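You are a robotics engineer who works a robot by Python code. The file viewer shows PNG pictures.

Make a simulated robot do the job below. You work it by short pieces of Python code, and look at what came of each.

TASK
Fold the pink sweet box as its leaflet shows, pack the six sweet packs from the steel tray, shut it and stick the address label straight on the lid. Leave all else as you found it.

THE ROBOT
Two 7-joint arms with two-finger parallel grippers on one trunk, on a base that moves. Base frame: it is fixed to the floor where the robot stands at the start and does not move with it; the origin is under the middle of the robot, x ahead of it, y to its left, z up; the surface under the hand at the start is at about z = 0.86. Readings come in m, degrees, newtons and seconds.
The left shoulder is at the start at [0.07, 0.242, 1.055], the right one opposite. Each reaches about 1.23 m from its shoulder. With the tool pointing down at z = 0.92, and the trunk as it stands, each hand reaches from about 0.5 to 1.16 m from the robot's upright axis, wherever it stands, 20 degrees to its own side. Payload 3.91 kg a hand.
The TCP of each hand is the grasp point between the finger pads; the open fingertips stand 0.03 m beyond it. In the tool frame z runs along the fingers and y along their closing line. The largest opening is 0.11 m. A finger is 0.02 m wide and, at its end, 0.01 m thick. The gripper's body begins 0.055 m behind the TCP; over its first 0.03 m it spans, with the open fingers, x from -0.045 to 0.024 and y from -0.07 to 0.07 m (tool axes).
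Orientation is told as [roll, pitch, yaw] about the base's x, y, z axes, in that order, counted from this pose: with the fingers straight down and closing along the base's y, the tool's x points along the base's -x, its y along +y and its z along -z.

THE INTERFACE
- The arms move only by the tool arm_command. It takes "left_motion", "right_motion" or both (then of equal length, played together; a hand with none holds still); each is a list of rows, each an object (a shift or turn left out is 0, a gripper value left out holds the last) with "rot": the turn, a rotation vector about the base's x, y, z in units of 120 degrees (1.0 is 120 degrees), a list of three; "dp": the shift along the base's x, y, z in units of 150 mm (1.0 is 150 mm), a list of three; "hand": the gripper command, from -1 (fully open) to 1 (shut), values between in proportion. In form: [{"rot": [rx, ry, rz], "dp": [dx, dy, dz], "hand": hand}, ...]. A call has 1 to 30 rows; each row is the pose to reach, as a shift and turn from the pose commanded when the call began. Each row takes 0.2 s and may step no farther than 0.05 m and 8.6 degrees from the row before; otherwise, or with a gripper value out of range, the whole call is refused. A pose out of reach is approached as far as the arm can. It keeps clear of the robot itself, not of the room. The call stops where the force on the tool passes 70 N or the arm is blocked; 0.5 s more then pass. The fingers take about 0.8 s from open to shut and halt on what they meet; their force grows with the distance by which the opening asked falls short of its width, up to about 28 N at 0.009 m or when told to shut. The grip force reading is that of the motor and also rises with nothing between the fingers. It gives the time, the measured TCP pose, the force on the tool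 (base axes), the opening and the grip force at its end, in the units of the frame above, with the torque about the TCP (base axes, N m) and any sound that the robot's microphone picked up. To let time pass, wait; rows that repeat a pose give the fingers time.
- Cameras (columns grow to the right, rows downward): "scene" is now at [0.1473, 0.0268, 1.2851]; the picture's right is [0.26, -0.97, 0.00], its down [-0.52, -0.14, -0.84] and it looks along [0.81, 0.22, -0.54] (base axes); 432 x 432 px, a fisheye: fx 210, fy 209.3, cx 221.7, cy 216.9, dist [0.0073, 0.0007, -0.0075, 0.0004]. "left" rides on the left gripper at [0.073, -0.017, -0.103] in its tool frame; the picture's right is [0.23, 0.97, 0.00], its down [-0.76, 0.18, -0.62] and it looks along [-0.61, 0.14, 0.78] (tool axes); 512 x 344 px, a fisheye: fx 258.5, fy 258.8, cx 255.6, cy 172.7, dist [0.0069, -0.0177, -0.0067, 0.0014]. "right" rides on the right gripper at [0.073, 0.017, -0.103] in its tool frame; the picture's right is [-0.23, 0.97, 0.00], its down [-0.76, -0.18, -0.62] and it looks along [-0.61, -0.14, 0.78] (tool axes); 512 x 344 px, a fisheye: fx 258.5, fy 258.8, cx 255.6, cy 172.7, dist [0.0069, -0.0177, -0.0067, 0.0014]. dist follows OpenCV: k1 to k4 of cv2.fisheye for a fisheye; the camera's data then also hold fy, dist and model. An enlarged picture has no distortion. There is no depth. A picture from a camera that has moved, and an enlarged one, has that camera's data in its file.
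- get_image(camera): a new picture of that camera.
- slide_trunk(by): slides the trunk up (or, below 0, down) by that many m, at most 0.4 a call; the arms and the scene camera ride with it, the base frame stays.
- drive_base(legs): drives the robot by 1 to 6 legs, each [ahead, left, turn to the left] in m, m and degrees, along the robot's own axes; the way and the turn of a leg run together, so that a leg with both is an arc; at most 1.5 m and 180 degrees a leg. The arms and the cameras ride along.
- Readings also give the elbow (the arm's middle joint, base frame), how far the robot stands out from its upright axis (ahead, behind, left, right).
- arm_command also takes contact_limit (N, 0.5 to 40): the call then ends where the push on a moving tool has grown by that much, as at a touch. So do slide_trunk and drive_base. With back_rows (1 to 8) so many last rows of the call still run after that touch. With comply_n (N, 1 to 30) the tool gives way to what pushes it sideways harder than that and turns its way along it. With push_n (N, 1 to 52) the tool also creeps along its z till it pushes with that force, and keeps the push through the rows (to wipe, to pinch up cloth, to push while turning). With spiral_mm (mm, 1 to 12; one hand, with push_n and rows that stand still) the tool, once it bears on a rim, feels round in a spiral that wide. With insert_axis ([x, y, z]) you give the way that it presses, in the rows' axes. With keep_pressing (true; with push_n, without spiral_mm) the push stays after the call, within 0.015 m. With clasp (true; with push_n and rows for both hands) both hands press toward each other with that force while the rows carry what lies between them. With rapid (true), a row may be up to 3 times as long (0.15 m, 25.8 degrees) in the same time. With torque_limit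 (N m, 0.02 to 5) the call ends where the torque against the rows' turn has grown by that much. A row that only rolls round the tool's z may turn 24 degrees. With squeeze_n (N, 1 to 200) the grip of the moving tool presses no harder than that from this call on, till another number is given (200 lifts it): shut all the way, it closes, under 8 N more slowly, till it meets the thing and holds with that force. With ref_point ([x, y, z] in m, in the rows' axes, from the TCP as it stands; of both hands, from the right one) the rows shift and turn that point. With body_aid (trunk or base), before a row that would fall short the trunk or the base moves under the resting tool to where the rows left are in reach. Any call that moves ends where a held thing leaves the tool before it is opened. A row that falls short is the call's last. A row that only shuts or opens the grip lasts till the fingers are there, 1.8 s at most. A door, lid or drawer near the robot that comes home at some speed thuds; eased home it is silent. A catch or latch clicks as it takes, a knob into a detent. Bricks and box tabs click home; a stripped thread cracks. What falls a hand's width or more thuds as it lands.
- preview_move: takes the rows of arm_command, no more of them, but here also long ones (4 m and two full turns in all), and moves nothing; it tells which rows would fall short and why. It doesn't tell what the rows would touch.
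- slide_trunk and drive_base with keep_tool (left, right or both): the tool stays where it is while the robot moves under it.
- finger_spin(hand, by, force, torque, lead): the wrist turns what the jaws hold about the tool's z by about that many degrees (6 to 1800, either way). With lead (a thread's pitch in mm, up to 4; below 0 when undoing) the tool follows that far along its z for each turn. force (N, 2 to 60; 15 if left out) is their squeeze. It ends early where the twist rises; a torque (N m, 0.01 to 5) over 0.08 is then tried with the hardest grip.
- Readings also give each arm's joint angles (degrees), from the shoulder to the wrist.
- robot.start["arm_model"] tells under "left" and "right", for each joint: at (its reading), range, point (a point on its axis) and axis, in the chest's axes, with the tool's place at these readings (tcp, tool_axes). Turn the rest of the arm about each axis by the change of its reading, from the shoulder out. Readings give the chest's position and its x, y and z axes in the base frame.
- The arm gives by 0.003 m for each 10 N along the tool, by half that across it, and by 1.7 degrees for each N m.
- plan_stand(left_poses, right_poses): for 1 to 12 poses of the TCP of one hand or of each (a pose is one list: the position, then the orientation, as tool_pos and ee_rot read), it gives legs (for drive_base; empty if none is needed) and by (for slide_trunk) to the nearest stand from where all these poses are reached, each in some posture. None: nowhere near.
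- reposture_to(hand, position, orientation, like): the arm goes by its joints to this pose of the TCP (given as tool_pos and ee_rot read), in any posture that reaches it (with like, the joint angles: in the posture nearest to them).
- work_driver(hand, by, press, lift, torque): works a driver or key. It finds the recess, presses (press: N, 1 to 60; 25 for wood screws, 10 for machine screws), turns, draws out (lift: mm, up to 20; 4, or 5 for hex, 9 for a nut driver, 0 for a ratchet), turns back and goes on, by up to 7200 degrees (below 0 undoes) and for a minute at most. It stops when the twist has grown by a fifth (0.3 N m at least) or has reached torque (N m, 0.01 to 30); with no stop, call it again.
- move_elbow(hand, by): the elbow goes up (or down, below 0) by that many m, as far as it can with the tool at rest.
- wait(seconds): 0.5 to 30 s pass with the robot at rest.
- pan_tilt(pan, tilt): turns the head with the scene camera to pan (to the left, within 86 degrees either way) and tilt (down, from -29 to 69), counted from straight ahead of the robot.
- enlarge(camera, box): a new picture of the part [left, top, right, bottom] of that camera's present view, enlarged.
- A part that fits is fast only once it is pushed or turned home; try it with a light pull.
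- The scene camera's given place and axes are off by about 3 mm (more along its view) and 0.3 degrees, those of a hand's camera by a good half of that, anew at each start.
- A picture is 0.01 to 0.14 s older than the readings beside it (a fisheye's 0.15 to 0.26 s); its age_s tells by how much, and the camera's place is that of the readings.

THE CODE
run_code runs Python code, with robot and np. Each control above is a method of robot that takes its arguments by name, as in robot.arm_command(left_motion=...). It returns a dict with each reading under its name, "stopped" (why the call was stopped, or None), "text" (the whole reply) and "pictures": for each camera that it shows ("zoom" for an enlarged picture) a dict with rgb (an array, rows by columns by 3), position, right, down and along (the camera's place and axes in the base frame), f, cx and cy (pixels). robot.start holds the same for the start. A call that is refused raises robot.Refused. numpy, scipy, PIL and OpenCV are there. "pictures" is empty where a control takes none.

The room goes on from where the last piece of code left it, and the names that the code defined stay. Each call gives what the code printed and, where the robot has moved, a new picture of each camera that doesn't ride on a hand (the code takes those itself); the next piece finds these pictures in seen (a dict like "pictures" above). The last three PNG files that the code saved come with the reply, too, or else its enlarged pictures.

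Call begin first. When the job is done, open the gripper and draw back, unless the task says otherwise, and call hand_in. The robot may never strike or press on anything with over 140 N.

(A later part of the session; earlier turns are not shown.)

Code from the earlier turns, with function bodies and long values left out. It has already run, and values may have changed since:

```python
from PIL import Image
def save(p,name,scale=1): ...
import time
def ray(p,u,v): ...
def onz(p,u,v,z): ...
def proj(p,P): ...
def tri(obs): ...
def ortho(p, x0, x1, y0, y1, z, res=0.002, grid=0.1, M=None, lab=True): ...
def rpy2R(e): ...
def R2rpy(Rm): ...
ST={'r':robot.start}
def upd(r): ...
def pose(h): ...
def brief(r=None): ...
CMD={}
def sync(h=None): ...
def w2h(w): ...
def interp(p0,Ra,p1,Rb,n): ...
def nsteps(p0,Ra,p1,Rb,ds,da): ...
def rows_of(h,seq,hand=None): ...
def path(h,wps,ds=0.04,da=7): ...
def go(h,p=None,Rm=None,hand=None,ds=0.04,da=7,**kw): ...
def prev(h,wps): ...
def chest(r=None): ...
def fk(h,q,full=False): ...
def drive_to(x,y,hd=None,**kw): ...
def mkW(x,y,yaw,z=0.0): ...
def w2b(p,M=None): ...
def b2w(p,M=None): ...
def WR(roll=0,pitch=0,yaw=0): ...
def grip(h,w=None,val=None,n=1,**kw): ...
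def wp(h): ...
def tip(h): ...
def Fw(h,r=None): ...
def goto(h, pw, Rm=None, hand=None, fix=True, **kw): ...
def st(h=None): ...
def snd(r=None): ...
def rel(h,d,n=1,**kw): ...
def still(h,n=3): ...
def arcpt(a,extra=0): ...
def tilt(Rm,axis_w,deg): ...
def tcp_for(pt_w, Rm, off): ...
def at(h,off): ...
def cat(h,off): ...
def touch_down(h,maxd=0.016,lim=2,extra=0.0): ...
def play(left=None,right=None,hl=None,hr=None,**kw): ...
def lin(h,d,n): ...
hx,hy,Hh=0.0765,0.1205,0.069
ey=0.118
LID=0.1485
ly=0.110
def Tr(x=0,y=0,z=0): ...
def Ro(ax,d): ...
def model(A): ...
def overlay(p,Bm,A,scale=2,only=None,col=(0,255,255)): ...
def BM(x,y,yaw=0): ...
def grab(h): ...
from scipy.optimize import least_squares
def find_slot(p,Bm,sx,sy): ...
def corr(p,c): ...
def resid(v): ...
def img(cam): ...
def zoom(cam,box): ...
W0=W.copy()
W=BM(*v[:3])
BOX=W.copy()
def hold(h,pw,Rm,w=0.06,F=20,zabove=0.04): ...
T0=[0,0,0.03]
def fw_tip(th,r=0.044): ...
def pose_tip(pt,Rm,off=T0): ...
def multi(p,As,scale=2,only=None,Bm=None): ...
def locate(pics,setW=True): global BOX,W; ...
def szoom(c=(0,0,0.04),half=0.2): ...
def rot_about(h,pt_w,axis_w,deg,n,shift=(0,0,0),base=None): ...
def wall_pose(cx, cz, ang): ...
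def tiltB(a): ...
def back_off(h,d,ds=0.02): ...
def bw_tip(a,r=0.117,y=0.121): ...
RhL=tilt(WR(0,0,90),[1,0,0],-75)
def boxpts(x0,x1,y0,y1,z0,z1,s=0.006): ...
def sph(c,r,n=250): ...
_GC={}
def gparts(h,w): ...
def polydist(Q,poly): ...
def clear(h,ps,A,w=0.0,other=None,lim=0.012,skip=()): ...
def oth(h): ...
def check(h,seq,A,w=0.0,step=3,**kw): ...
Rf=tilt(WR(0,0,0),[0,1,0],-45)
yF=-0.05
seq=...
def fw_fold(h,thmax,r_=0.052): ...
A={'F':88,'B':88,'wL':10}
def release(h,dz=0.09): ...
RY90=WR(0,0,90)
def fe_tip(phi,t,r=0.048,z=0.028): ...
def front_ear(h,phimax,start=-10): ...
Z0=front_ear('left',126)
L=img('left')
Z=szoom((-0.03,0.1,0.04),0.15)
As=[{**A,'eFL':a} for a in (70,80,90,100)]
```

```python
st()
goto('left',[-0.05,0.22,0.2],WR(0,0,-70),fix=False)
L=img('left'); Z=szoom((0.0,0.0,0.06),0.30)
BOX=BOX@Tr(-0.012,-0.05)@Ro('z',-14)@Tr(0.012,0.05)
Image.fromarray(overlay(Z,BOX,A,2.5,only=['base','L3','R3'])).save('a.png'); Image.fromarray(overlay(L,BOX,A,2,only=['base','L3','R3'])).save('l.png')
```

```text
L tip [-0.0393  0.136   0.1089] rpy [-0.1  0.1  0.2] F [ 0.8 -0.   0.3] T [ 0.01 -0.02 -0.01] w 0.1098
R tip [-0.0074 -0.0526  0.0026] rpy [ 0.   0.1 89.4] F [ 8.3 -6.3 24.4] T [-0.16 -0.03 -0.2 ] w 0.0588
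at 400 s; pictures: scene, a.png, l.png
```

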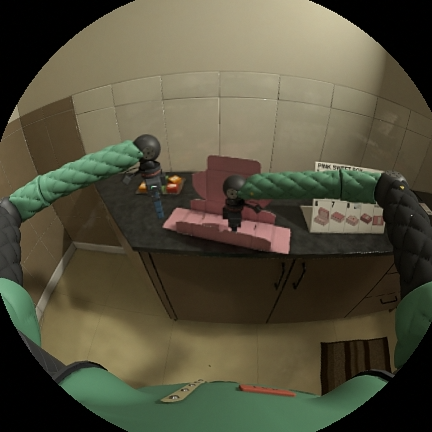

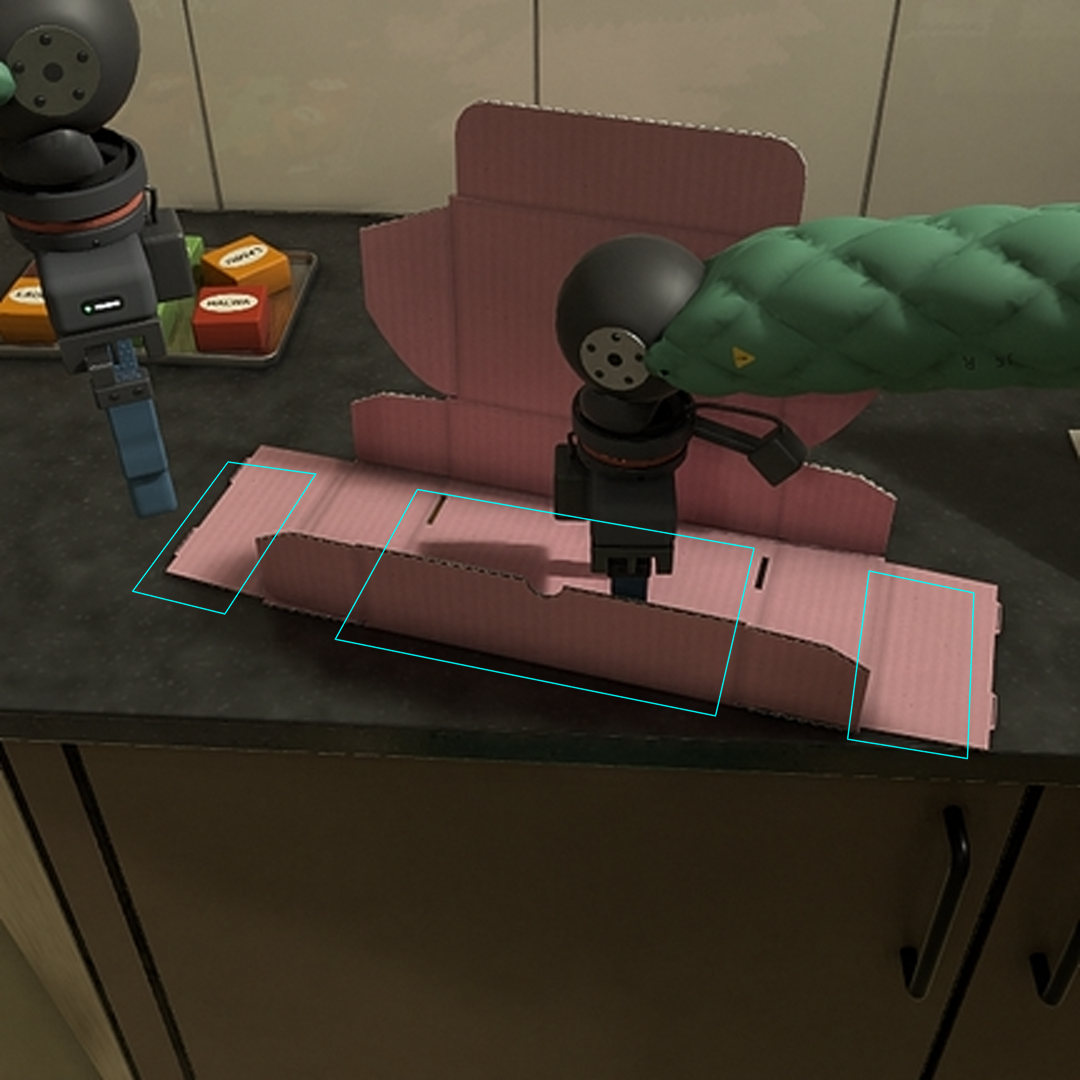

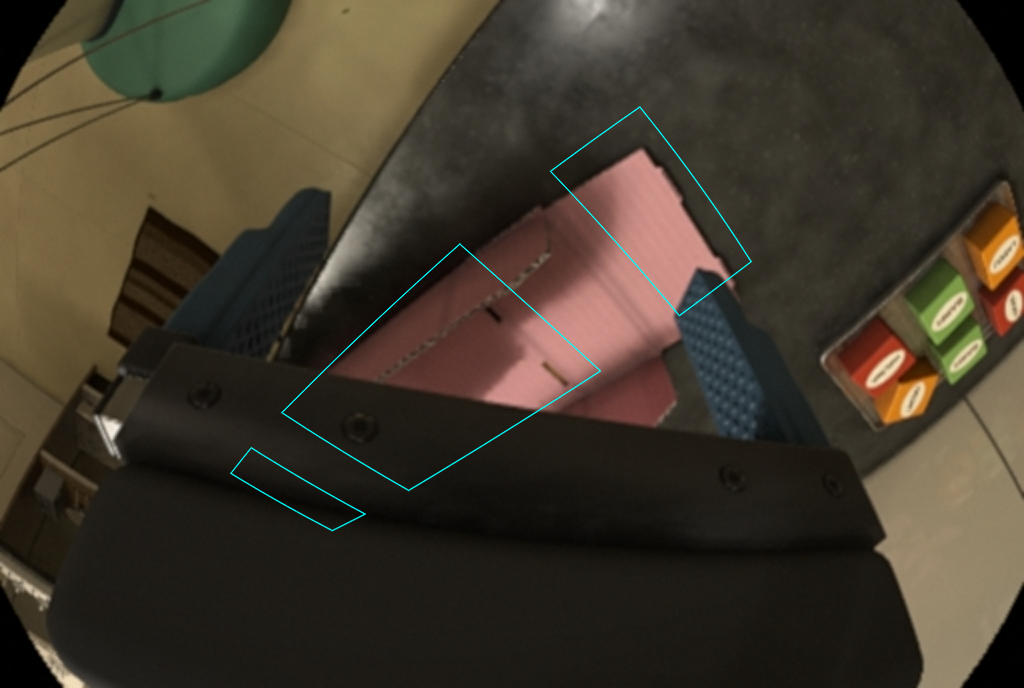

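```python
def fit(pts,A,free=(),pose_free=True,setW=True):
    # pts: (pic,scale,u,v,panel,(lx,ly[,lz]))
    global BOX,W
    def un(v):
        Bm=BOX@Tr(v[0],v[1])@Ro('z',v[2]*100) if pose_free else BOX
        a=dict(A)
        for i,k in enumerate(free): a[k]=A.get(k,0)+v[3+i]*1000
        return Bm,a
    def f(v):
        Bm,a=un(v); m=model(a); o=[]
        for p,s,u,vv,n,l in pts:
            P=(Bm@m[n][0]@np.array([l[0],l[1],l[2] if len(l)>2 else 0,1]))[:3]
            o+=list((proj(p,P)-[(u+0.5)/s-0.5,(vv+0.5)/s-0.5])/p['f']*np.linalg.norm(P-p['position'])*1000)
        return np.array(o+list(v*0.01))
    so=least_squares(f,np.zeros(3+len(free)),loss='soft_l1',diff_step=None,x_scale=1e-3); Bm,a=un(so.x)
    print('res mm',np.abs(so.fun[:2*len(pts)]).round(1)); BOX=Bm
    if setW: W=BOX.copy()
    print('box in W0',b2w(BOX[:3,3],W0).round(4),'yaw',round(np.degrees(np.arctan2(BOX[1,0],BOX[0,0]))-7.4,2),{k:round(float(x),1) for k,x in a.items()})
    return a
pts=[(Z,2.5,168,571,'L3',(-0.0705,0.0675)),(Z,2.5,260,446,'L3',(0.0705,0.0675)),(Z,2.5,989,748,'R3',(-0.0705,-0.0675)),(Z,2.5,996,584,'R3',(0.0705,-0.0675)),
(Z,2.5,437,509,'base',(0.0405,0.1144)),(Z,2.5,762,573,'base',(0.0405,-0.1144)),(L,2,642,149,'L3',(-0.0705,0.0675)),(L,2,555,373,'base',(0.0405,0.1144)),
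(Z,2.5,545,583,'F',(-0.069,0)),(Z,2.5,257,539,'eFL',(-0.051,0.073)),(L,2,549,254,'eFL',(-0.051,0.073)),(Z,2.5,869,668,'eFR',(-0.051,-0.073)),(Z,2.5,352,402,'eBL',(0.051,0.073)),(Z,2.5,896,497,'eBR',(0.051,-0.073)),(Z,2.5,450,195,'lid',(LID,ly)),(Z,2.5,361,229,'wL',(0.122,0.06))]
A=fit(pts,A,free=('F','eFL','B','lid','wL'))
Image.fromarray(overlay(Z,BOX,A,2.5)).save('a.png'); Image.fromarray(overlay(L,BOX,A,2)).save('l.png')
```

```text
res mm [0.9 0.8 0.4 0.9 1.4 0.4 2.1 0.6 0.6 0.  0.5 1.2 1.1 1.6 8.3 0.2 0.3 0.3
 1.  0.7 2.7 1.3 2.6 1.5 1.  0.7 1.5 0.  0.6 0.3 1.1 0.4]
box in W0 [-0.0374 -0.022   0.    ] yaw -12.97 {'F': 87.6, 'B': 87.2, 'wL': 8.9, 'eFL': 4.2, 'lid': -0.4}
at 400 s; pictures: a.png, l.png
```

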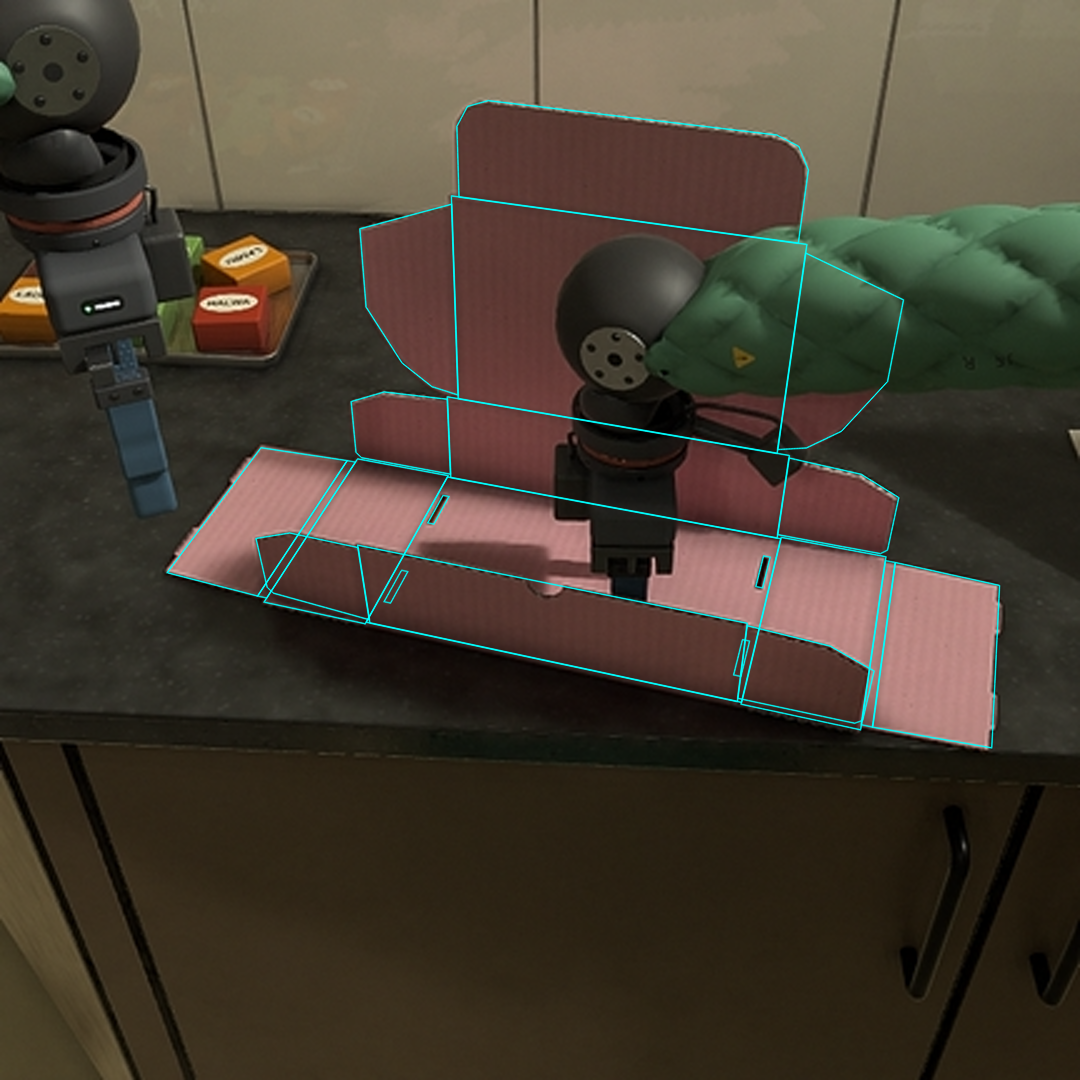

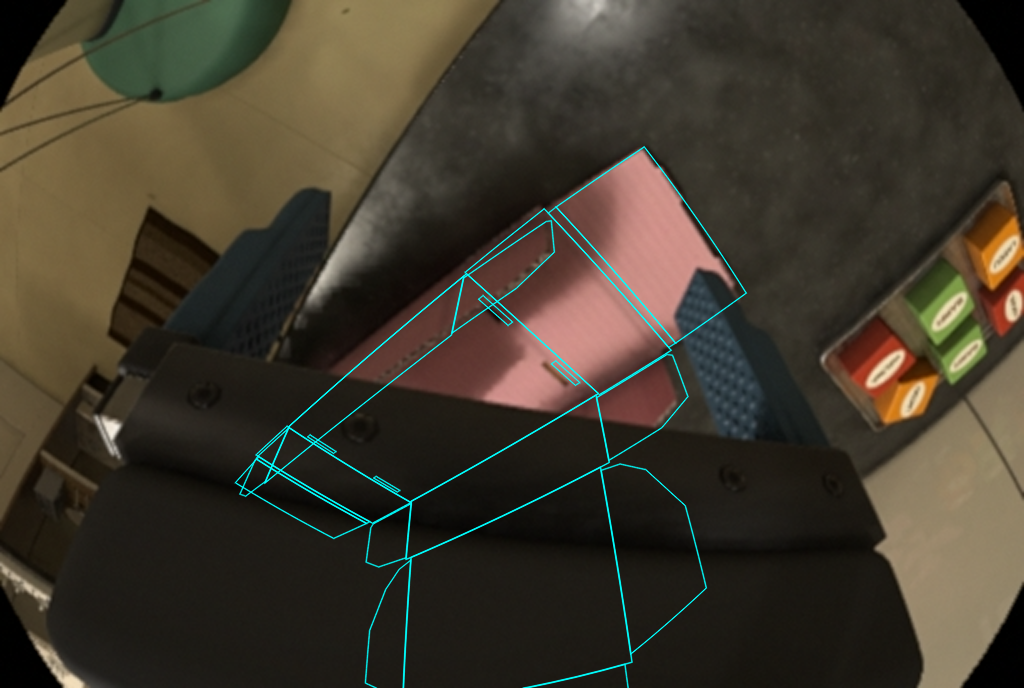

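```python
print(tip('right'))
release('right',0.10)
goto('left',[-0.10,0.28,0.2],WR(0,0,-45),fix=False)
def carry_box(h,target,y=-0.03,Rg=None,lift=0.0):
    # pinch the front wall and slide the box to pose target (4x4)
    global BOX,W
    Rg=WR(0,0,90) if Rg is None else Rg; Rg=tilt(Rg,[0,1,0],-(90-A['F']))
    xg=-hx-0.001-0.055*np.tan(np.radians(90-A['F']))
    goto(h,[xg-0.003,y,0.125],Rg,hand=w2h(0.035)); goto(h,[xg,y,0.055],Rg,ds=0.02)
    grip(h,val=1.0); st(h)
    p,Rm=CMD[h]; D=np.linalg.inv(BOX)@target; yaw=np.degrees(np.arctan2(D[1,0],D[0,0])); n=max(6,int(max(abs(yaw)/1.5,np.linalg.norm(D[:2,3])/0.005)))
    seq=[]
    for s in np.linspace(0,1,n+1)[1:]:
        T=BOX@Tr(D[0,3]*s,D[1,3]*s,lift*min(1,4*s,4*(1-s)))@Ro('z',yaw*s)@np.linalg.inv(BOX); seq.append((T[:3,:3]@p+T[:3,3],T[:3,:3]@Rm))
    r=play(**{h:seq}); st(h)
    BOX=target.copy(); W=BOX.copy()
    play(**{h:[(CMD[h][0],CMD[h][1],w2h(w)) for w in (0.008,0.016,0.025,0.035)]})
    back_off(h,0.07)
carry_box('right',W0@Tr(-0.05,0.0))
R=img('right'); Z=szoom((0.0,0.0,0.06),0.30); locate([R,Z])
Image.fromarray(overlay(Z,BOX,A,2)).save('a.png'); Image.fromarray(overlay(R,BOX,A,2)).save('r.png')
```

```text
[-0.02472285 -0.03687303  0.00330046]
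R tip [-0.0761 -0.0287  0.0262] rpy [-1.7 -0.1 90.6] F [-0.5 -0.3  1.7] T [-0.19  0.   -0.08] w 0.0025
R tip [-0.0863 -0.0274  0.0278] rpy [ -1.3  -0.2 103.4] F [ 0.2 -0.5 -0.1] T [-0.07 -0.05 -0.09] w 0.0025
locate n 4 shift [0.9 0.6] yaw 0.45 res [1.6 1.2 0.2 2.7 0.6 0.1 0.6 0. ]
box in W0 [-0.0491  0.0006  0.    ] yaw 0.45
at 413 s; pictures: scene, a.png, r.png
```

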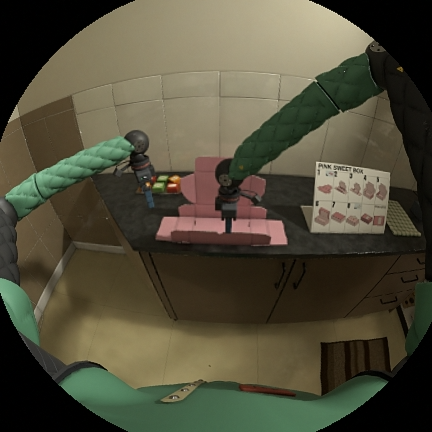

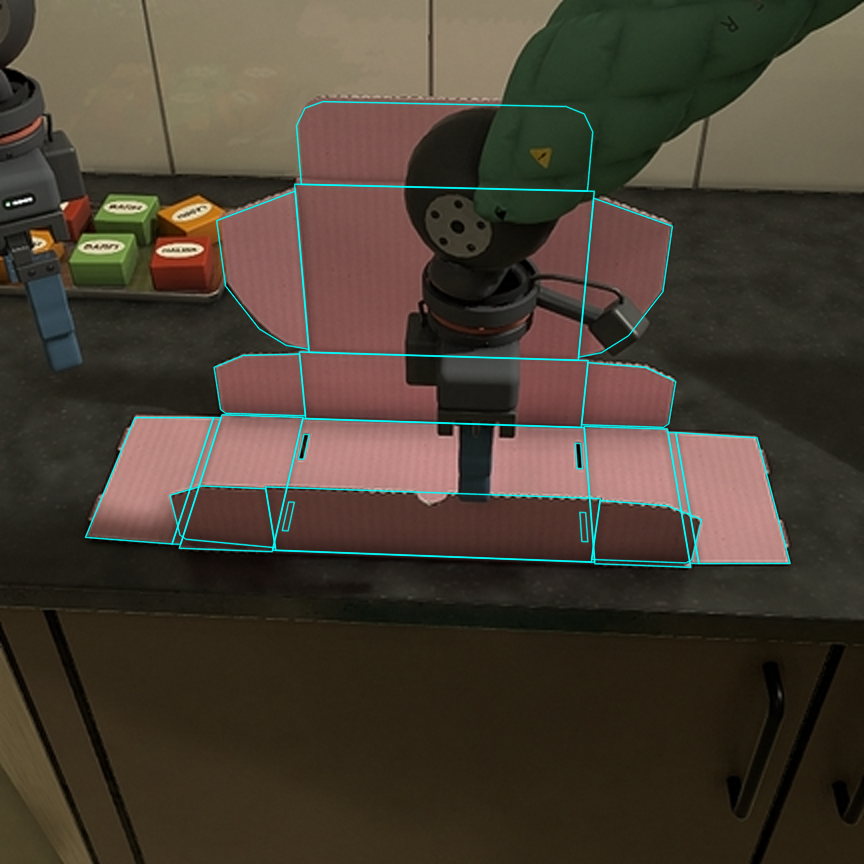

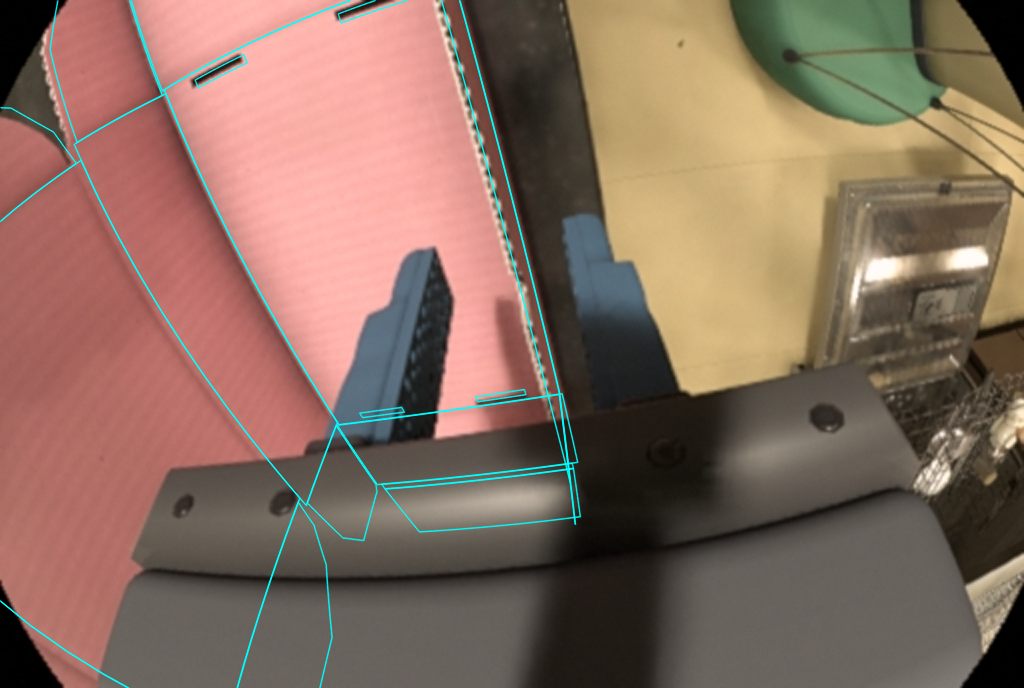

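```python
brief()
A.update(F=89,B=87,eFL=4)
RY90=WR(0,0,90)
goto('right',[-0.008,-0.05,0.135],RY90,hand=w2h(0.08),fix=False)
hold('right',[-0.008,-0.05],RY90,0.08,35); st(); brief()
def sweep(h,fn,a0,a1,step=15,n=4,flim=6,verbose=True):
    last=a0; sg=np.sign(a1-a0)
    for a in list(np.arange(a0+sg*step,a1,sg*step))+[a1]:
        seq=[fn(b) for b in np.linspace(last,a,n+1)[1:]]; last=a
        r=play(**{h:seq+[seq[-1]]*2}); F=Fw(h)
        if verbose: print(round(a),F.round(1),end=' | ')
        if r['stopped'] or np.linalg.norm(F)>flim: print('ABORT at',a); return False
    print(); return True
Rv=WR(0,0,0); fe=lambda a: pose_tip(fe_tip(a,1,0.052,0.0075),Rv)
q=fe_tip(-8,1,0.052,0.0075)
goto('left',tcp_for([q[0],q[1],0.09],Rv,T0),Rv,hand=1.0,fix=False); goto('left',tcp_for(q,Rv,T0),Rv); st('left')
ok=sweep('left',fe,-8,60,10)
Z=szoom((-0.05,0.14,0.04),0.10); Image.fromarray(overlay(Z,BOX,{**A,'eFL':60},2,only=['eFL','F','L1'])).save('a.png')
L=img('left'); Image.fromarray(overlay(L,BOX,{**A,'eFL':60},2,only=['eFL','F','L1'])).save('l.png')
```

```text
L pos [0.4569 1.1599 1.0603] rot [  0.    0.1 -50.6] F [0.6 1.  0.4] w 0.1098 g 0.0 J [ 86  58 -84 108  89 -94  -7] elb [0.06 1.47 1.22]
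R pos [0.4378 0.8514 0.9872] rot [-1.6 -0.4 97.8] F [ 0.   0.4 -0.2] w 0.0352 g 0.1 J [ 127    9 -142  110  -60   41  161] elb [0.31 0.52 1.54]
base [-0.2401, 0.7432, 7.4] chest [-0.231  0.75   1.239] stopped None clock 413.4
STOP: stopped in row 7 (right hand): the force on the tool changed by as much as 
L tip [-0.0211  0.2712  0.1697] rpy [  0.1   0.2 -58.5] F [-0.1 -0.8 -0.2] T [-0.02 -0.02 -0.02] w 0.1098
R tip [-0.0047 -0.0502  0.0028] rpy [-0.   0.1 90.1] F [-8.5 -5.  35.9] T [-0.14  0.17  0.05] w 0.08
L pos [0.4576 1.1585 1.0597] rot [  0.1   0.2 -50.7] F [ 0.  -0.8 -0.2] w 0.1098 g 0.1 J [ 86  57 -84 108  89 -94  -8] elb [0.06 1.47 1.22]
R pos [0.5177 0.8425 0.8928] rot [ 0.   0.1 97.9] F [-7.7 -6.1 35.9] w 0.08 g 0.2 J [ 110   14 -136   97  -71   50  157] elb [0.38 0.47 1.4 ]
base [-0.2401, 0.7431, 7.4] chest [-0.234  0.751  1.24 ] stopped None clock 420.1
L tip [-0.0938  0.1671  0.0085] rpy [0.1 0.  0.1] F [ 0.1  0.2 -0.2] T [-0.02  0.    0.02] w 0.0001
2 [0.1 0.8 0.1] | 12 [-1.8 -0.6  0. ] | 22 [-0.9  0.1 -0.3] | 32 [-5.6  1.4  1.2] | 42 [-8.2  3.4  1.1] | ABORT at 42
at 431 s; pictures: scene, a.png, l.png
```

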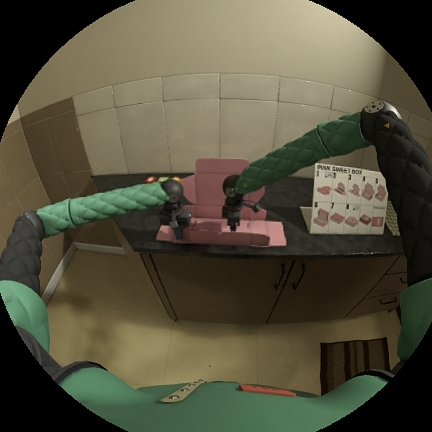

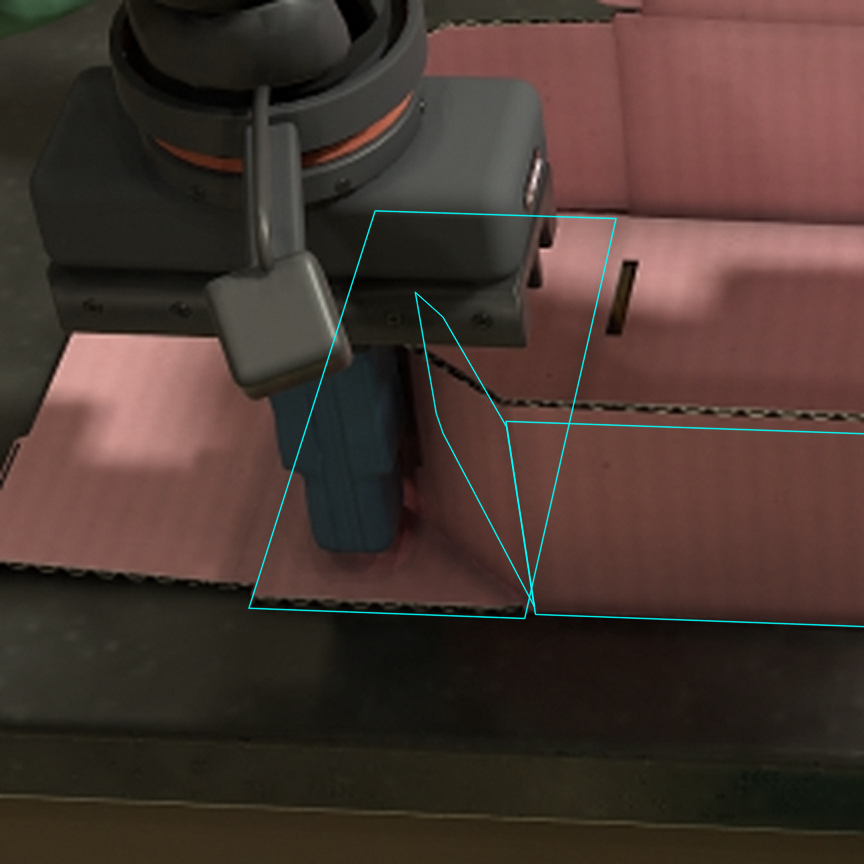

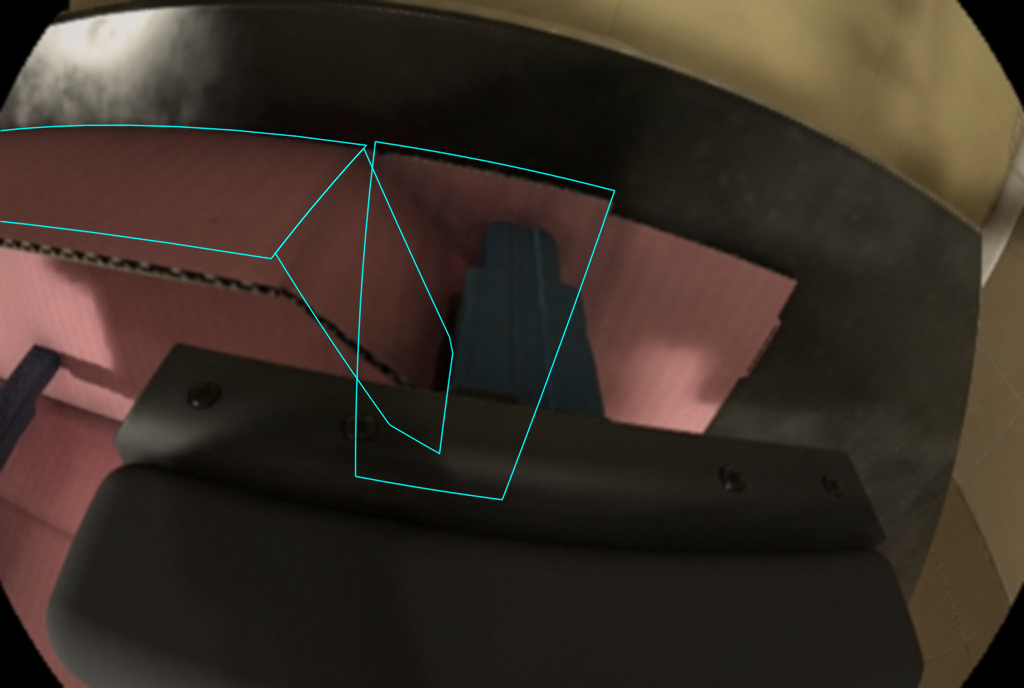

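```python
seq=[fe(b) for b in np.linspace(42,-10,8)[1:]]; play(left=seq); rel('left',[-0.005,0,0.004]); st()
def lean(base,n,deg):
    # tilt so that the top of the gripper leans along horizontal direction n (W frame)
    ax=np.cross([0,0,1],[n[0],n[1],0]); return tilt(base,ax/np.linalg.norm(ax),deg)
def ear_pose(phi,s,t,r=0.055,z=0.0115,ln=25,yaw0=0):
    # s=-1 front,+1 back ; t=+1 left,-1 right
    f=np.radians(phi); d=np.array([-s*np.sin(f),t*np.cos(f)]); n=np.array([s*np.cos(f),t*np.sin(f)])
    q=np.array([s*hx,t*ey])+r*d+0.011*n
    Rm=lean(WR(0,0,yaw0),n,ln); return pose_tip([q[0],q[1],z],Rm)
fe=lambda a: ear_pose(a,-1,1,z=0.013)
check('left',[fe(a) for a in range(-10,131,20)],lambda i:{**A,'eFL':-10+20*i},step=1,skip=('eFL',),lim=0.005)
p_,R_=fe(-8); go('left',p_+[0,0,0.003],R_); sync('left'); go('left',p_,R_); st('left')
R=img('right'); Z=szoom((0.0,0.0,0.06),0.30); locate([R,Z])
ok=sweep('left',fe,-8,60,10,flim=5)
Z=szoom((-0.05,0.14,0.04),0.10); Image.fromarray(overlay(Z,BOX,{**A,'eFL':60},2,only=['eFL','F','L1'])).save('a.png')
L=img('left'); Image.fromarray(overlay(L,BOX,{**A,'eFL':60},2,only=['eFL','F','L1'])).save('l.png')
```

```text
L tip [-0.101   0.1643  0.0112] rpy [-0.   0.1 -0. ] F [-1.4  0.9  0.1] T [ 0.01  0.02 -0.02] w 0.0001
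R tip [-0.0049 -0.0495  0.0028] rpy [ 0.1  0.  89.4] F [-2.2 -2.5 34.7] T [-0.07  0.18 -0.4 ] w 0.08
 row 7 [('body', 'wL', 3)]
 row 7 [('body', 'wL', 3)]
L tip [-0.0977  0.173   0.0116] rpy [  3.7 -24.4  -0.6] F [0.4 0.5 0.5] T [-0.01  0.01 -0.02] w 0.0001
locate n 3 shift [1.8 0.1] yaw -0.8 res [0.2 0.6 0.  0.2 0.2 0.4]
box in W0 [-0.0473  0.0007  0.    ] yaw -0.35
2 [ 0.2 -0.2  0.7] | 12 [-1.   0.2  0.6] | 22 [-0.3 -0.6  0.1] | 32 [-1.  -0.3  0.1] | 42 [ 0.4  1.2 -0.3] | 52 [0.6 0.9 0.9] | 60 [-1.2 -0.1 -0.3] |
at 444 s; pictures: scene, a.png, l.png
```

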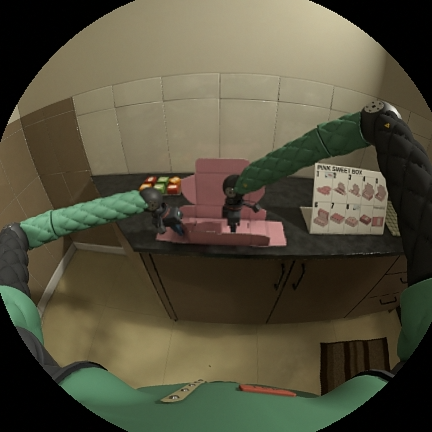

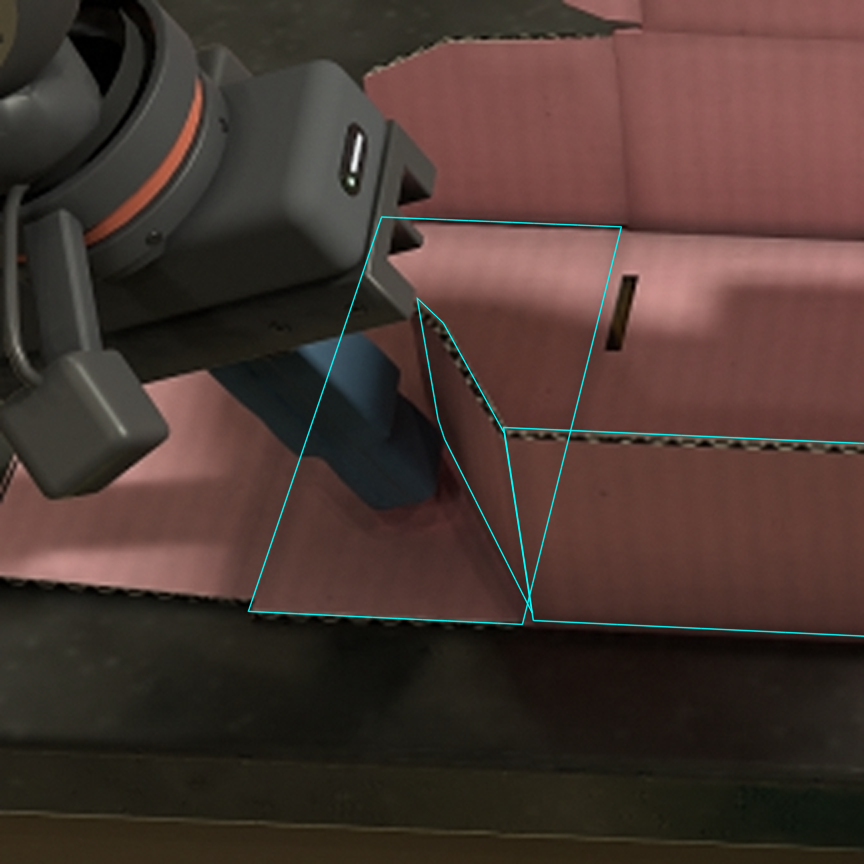

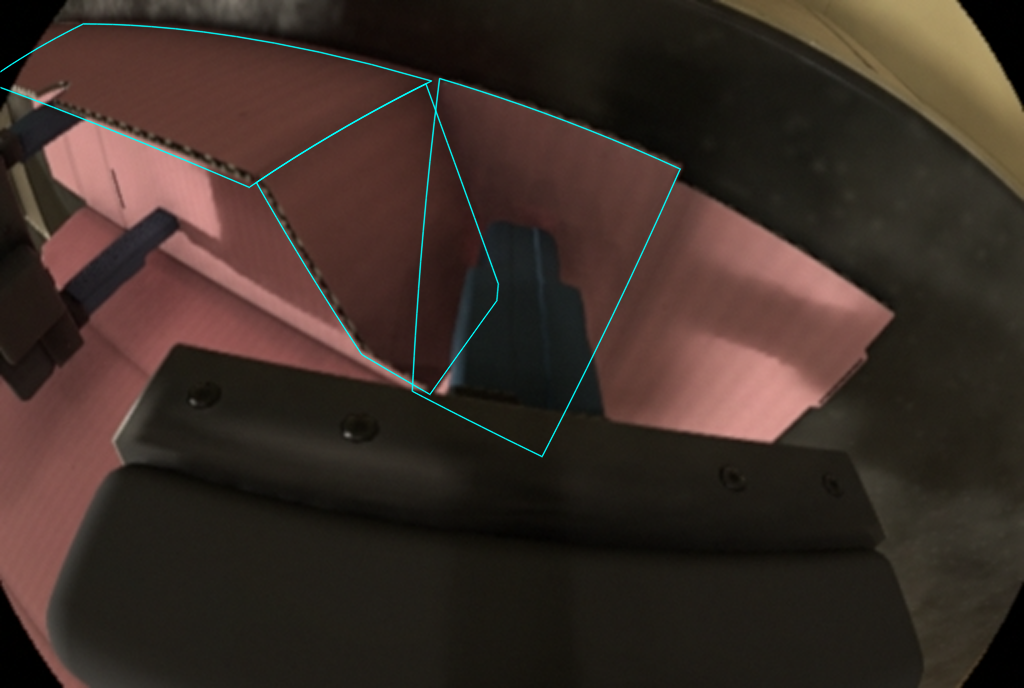

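```python
def ear_pose(phi,s,t,r=0.055,z=0.013,ln=25,yaw0=0,clampl=(-20,95)):
    f=np.radians(phi); d=np.array([-s*np.sin(f),t*np.cos(f)]); n=np.array([s*np.cos(f),t*np.sin(f)])
    q=np.array([s*hx,t*ey])+r*d+0.011*n
    g=np.radians(np.clip(phi,*clampl)); Rm=lean(WR(0,0,yaw0),[s*np.cos(g),t*np.sin(g)],ln); return pose_tip([q[0],q[1],z],Rm)
fe=lambda a: ear_pose(a,-1,1)
check('left',[fe(a) for a in range(70,131,20)],lambda i:{**A,'eFL':70+20*i},step=1,skip=('eFL',),lim=0.008)
ok=sweep('left',fe,60,124,16,flim=5)
Z0=szoom((-0.03,0.1,0.04),0.11); Image.fromarray(overlay(Z0,BOX,{**A,'eFL':124},2,only=['eFL','F','L1'])).save('b.png')
play(left=[fe(b) for b in np.linspace(124,65,10)[1:]])
As=[{**A,'eFL':a} for a in (80,85,90,95)]
Z=szoom((-0.03,0.1,0.04),0.11);L=img('left')
Image.fromarray(multi(Z,As,2,['eFL'])).save('a.png'); Image.fromarray(multi(L,As,2,['eFL'])).save('l.png')
```

```text
row 0 [('f+', 'table', 8), ('f+', 'L1', 6)]
 row 1 [('f+', 'L1', 8)]
 row 2 [('f+', 'base', 7), ('f+', 'L1', 7)]
 row 3 [('f+', 'base', 7)]
 row 3 [('f+', 'base', 7)]
76 [-0.3  0.6  1.2] | 92 [0.  0.3 0.4] | 108 [-0.2  1.9  0.2] | 124 [ 0.7  0.3 -0.3] |
at 452 s; pictures: scene, b.png, a.png, l.png
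```

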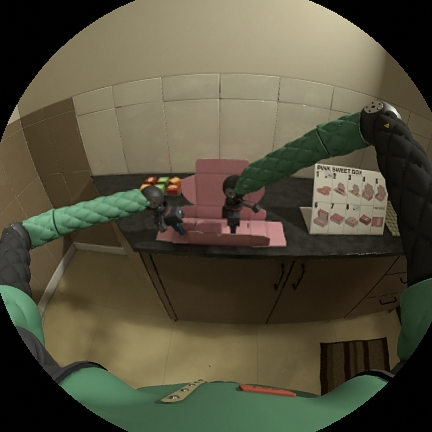

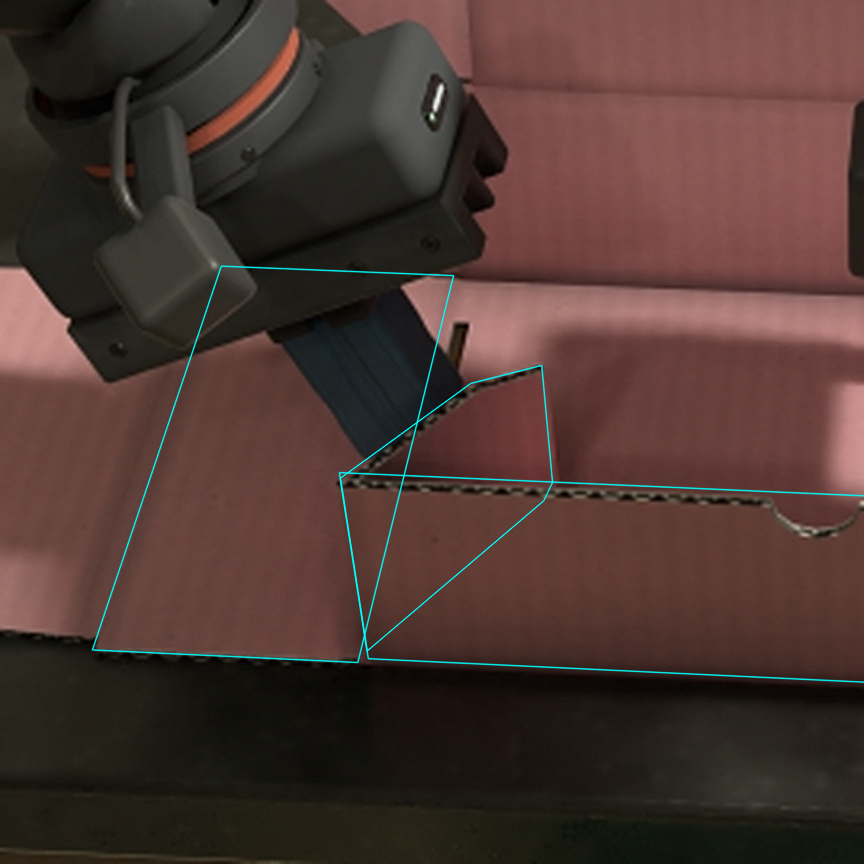

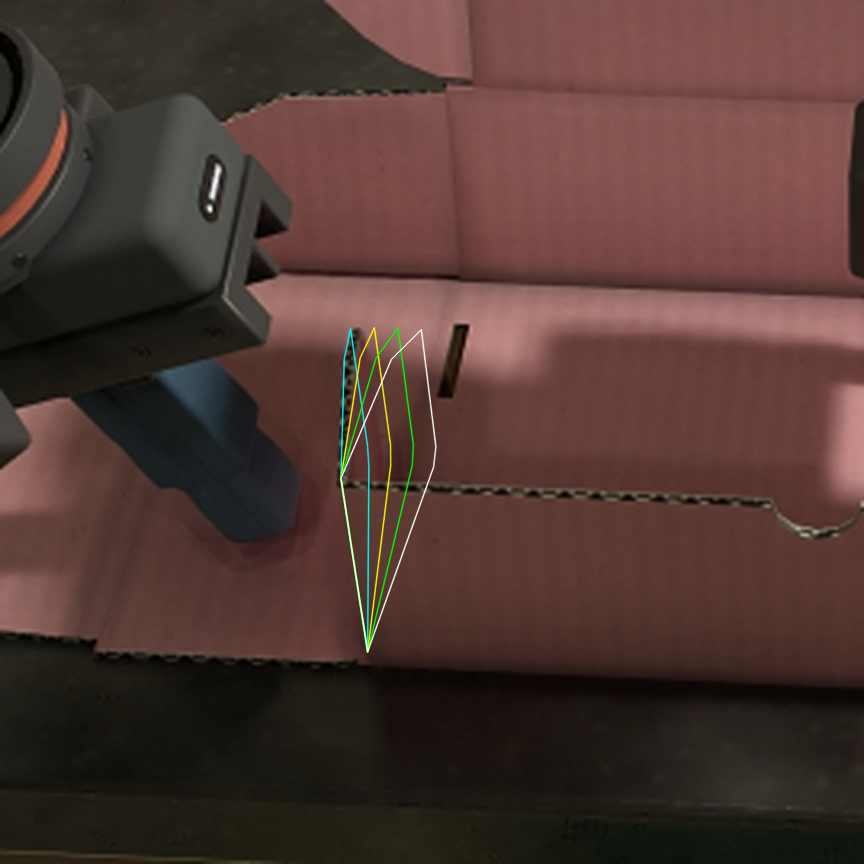

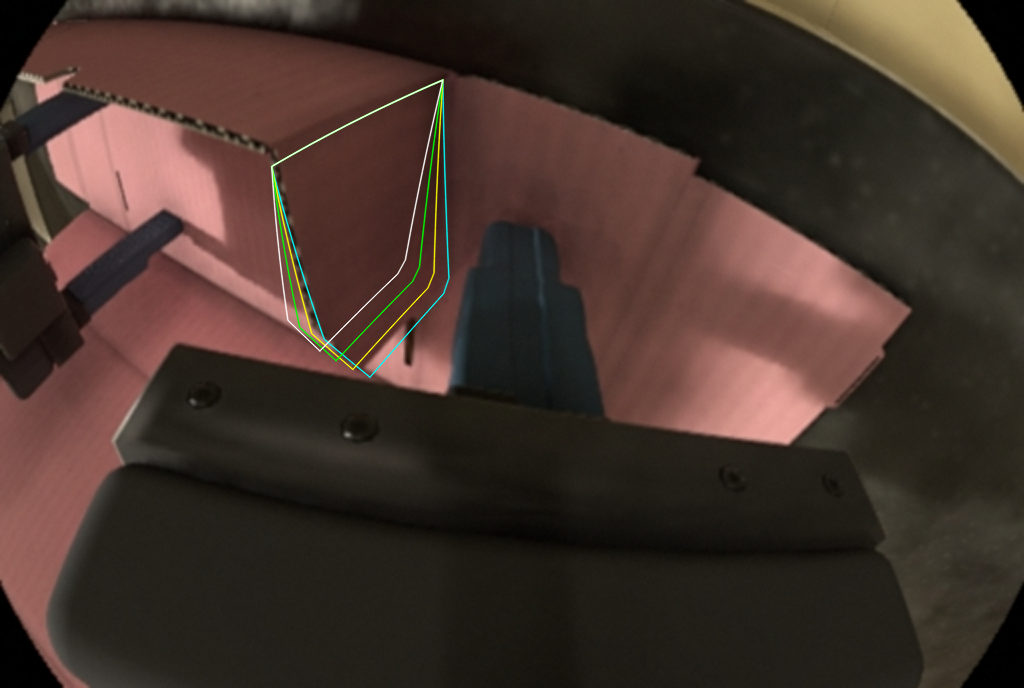

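```python
def ear_push(h,fn,amax,a0=65):
    r=play(**{h:[fn(b) for b in np.linspace(a0,amax,16)[1:]]+[fn(amax)]*3}); print(Fw(h).round(1))
    play(**{h:[fn(b) for b in np.linspace(amax,65,10)[1:]]})
def ear_show(h,name,s,t):
    As=[{**A,name:a} for a in (80,85,90,95)]
    Z=szoom((s*0.04,t*0.11,0.04),0.10);L=img(h)
    Image.fromarray(multi(Z,As,2,[name])).save('a.png'); Image.fromarray(multi(L,As,2,[name])).save('l.png')
ear_push('left',fe,134); ear_show('left','eFL',-1,1)
```

```text
[1.2 0.2 0.7]
at 457 s; pictures: scene, a.png, l.png
```

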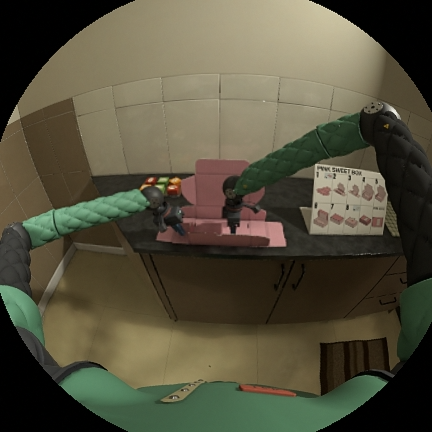

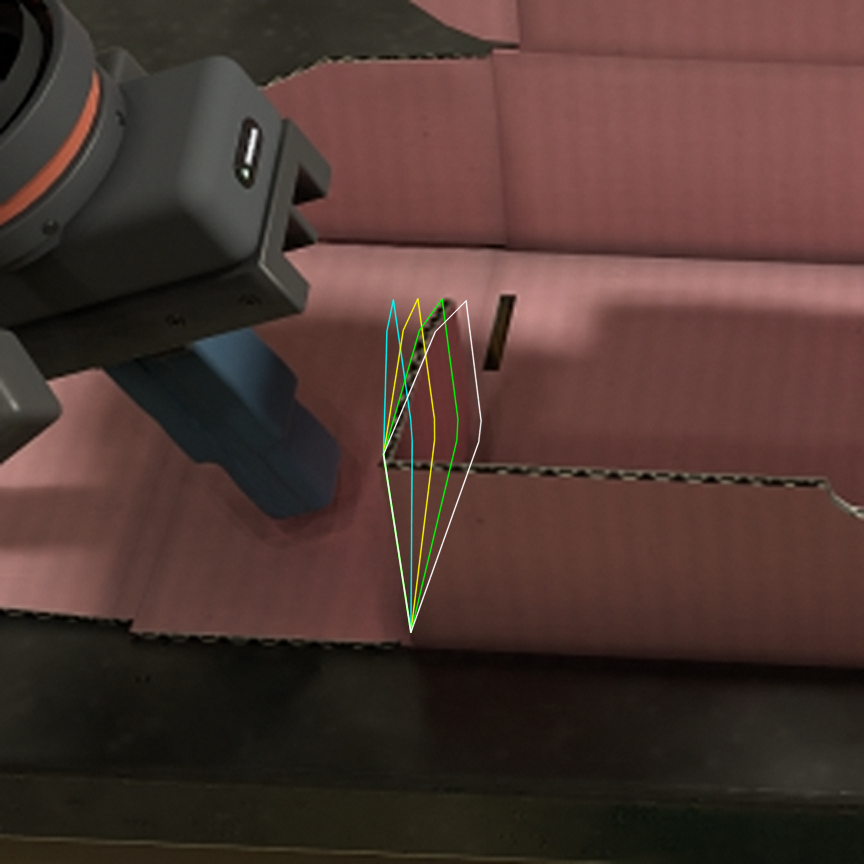

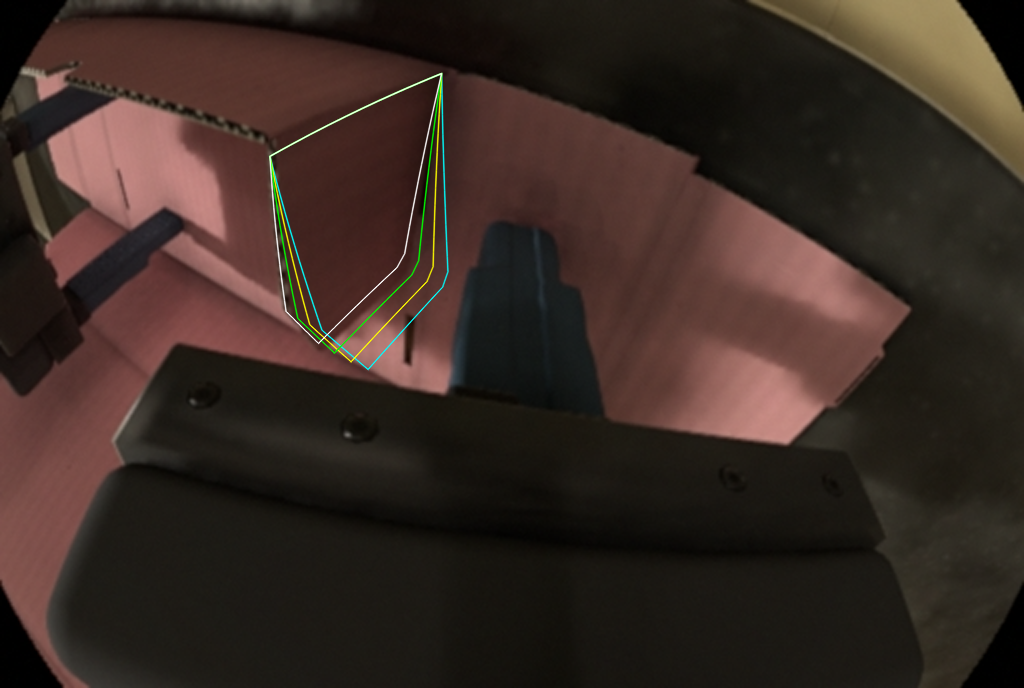

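```python
A.update(F=88,eFL=92)
def rear_pose(phi,t,psi,el,roll,r=0.052,z=0.014):
    f=np.radians(phi); d=np.array([-np.sin(f),t*np.cos(f)]); n=np.array([np.cos(f),t*np.sin(f)])
    q=np.array([hx,t*ey])+r*d+0.011*n
    u=[-np.sin(np.radians(psi)),t*np.cos(np.radians(psi))]
    Rm=lean(WR(0,0,t*(roll+psi)),u,90-el); return pose_tip([q[0],q[1],z],Rm)
def minclear(h,ps,A,skip,w=0.0):
    c=[x for x in clear(h,ps,A,w,other=oth(h),lim=0.03,skip=skip) if not(x[0][0]=='f' and x[1] in('table','base','L1','R1','L2','R2','L3','R3'))]
    return min([(x[2]-(10 if x[1]=='OTHER' else 0),x[0],x[1]) for x in c]+[(30,'','')])
t0=time.time()
for phi in (-8,40,90,134):
    res=[]
    for psi in (-30,-15,0,15,25):
        for el in (35,45):
            for roll in (0,45,90):
                res.append((minclear('left',rear_pose(phi,1,psi,el,roll),{**A,'eBL':max(phi,0)},('eBL',)),psi,el,roll))
    res.sort(reverse=True); print(phi,res[:7])
print(time.time()-t0)
```

```text
-8 [((30, '', ''), 25, 35, 90), ((30, '', ''), 15, 45, 90), ((30, '', ''), 15, 35, 90), ((30, '', ''), 0, 45, 90), ((30, '', ''), 0, 35, 90), ((30, '', ''), -15, 45, 90), ((30, '', ''), -15, 35, 90)]
40 [((30, '', ''), 25, 45, 90), ((30, '', ''), 25, 35, 90), ((30, '', ''), 15, 35, 90), ((30, '', ''), 0, 35, 90), ((30, '', ''), -15, 35, 90), ((30, '', ''), -30, 35, 90), ((25, 'cam', 'wL'), 15, 45, 90)]
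90 [((21, 'f-', 'eFL'), 15, 45, 0), ((21, 'f+', 'eFL'), 25, 45, 90), ((21, 'f+', 'eFL'), 25, 45, 0), ((21, 'f+', 'eFL'), 25, 35, 90), ((21, 'f+', 'eFL'), 15, 45, 90), ((21, 'f+', 'eFL'), 15, 35, 90), ((20, 'f-', 'eFL'), 0, 45, 0)]
134 [((14, 'f+', 'eFL'), 15, 35, 90), ((13, 'body', 'wL'), 15, 45, 0), ((12, 'f+', 'eFL'), 25, 45, 0), ((7, 'cam', 'wL'), 0, 35, 90), ((5, 'f+', 'eFL'), 25, 35, 45), ((4, 'body', 'L3'), 0, 35, 0), ((4, 'body', 'L1'), 25, 35, 0)]
5.000539779663086
at 457 s; pictures: none, as the robot has not moved
```

```python
def re_fn(t): return lambda a: rear_pose(a,t,float(np.interp(a,[0,90],[-15,15])),35,90)
re=re_fn(1)
p_,R_=re(-8); ey_=W[:3,1]; ez_=np.array([0,0,1.])
sync('left')
seq=path('left',[(CMD['left'][0]+ez_*0.05+ey_*0.05,None),(p_+ey_*0.07+ez_*0.06,R_),(p_+ey_*0.06+ez_*0.005,R_),(p_+ez_*0.003,R_)],ds=0.025)
check('left',seq,A,lim=0.01)
print(prev('left',[seq[len(seq)//2],seq[-1],re(40),re(90),re(134)]))
check('left',[re(a) for a in range(0,135,22)],lambda i:{**A,'eBL':22*i},step=1,skip=('eBL','base','L1'),lim=0.007)
```

```text
row 21 [('f+', 'table', 9), ('f+', 'eBL', 6), ('f-', 'table', 9)]
 row 21 [('f+', 'table', 9), ('f+', 'eBL', 6), ('f-', 'table', 9)]
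every row is in reach
 row 0 [('f+', 'table', 6), ('f-', 'table', 6)]
 row 1 [('f+', 'table', 6), ('f-', 'table', 6)]
 row 2 [('f+', 'table', 6), ('f-', 'table', 6)]
 row 3 [('f+', 'table', 6), ('f-', 'table', 6)]
 row 4 [('f+', 'table', 6), ('f-', 'table', 6)]
 row 5 [('f+', 'table', 6), ('f-', 'table', 6)]
 row 6 [('f+', 'table', 6), ('f-', 'table', 6)]
 row 6 [('f+', 'table', 6), ('f-', 'table', 6)]
at 457 s; pictures: scene
```

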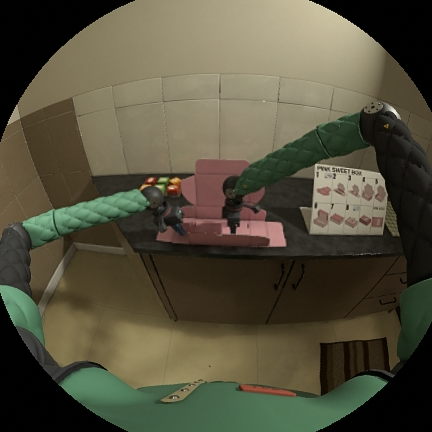

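```python
r=play(left=seq); sync('left'); go('left',p_,R_); st('left')
ok=sweep('left',re,-8,126,15,flim=4.5)
Z0=szoom((0.04,0.1,0.04),0.11); Image.fromarray(overlay(Z0,BOX,{**A,'eBL':126},2,only=['eBL','B','L1'])).save('b.png')
if ok:
    play(left=[re(b) for b in np.linspace(126,65,10)[1:]]); ear_show('left','eBL',1,1)
```

```text
L tip [0.0941 0.1679 0.014 ] rpy [-0.1 55.2 75.1] F [-0.2 -0.8  0.6] T [-0.04  0.   -0.01] w 0.0001
7 [ 0.2 -0.1  0.1] | 22 [ 0.8 -0.9  0.4] | 37 [1.2 0.6 0.4] | 52 [1.2 0.8 0. ] | 67 [-0.1  1.   0.5] | 82 [0.  1.  0.3] | 97 [-0.2  1.  -1.2] | 112 [0.3 0.8 0.7] | 126 [-0.5  1.2  0.3] |
at 477 s; pictures: scene, b.png, a.png, l.png
```

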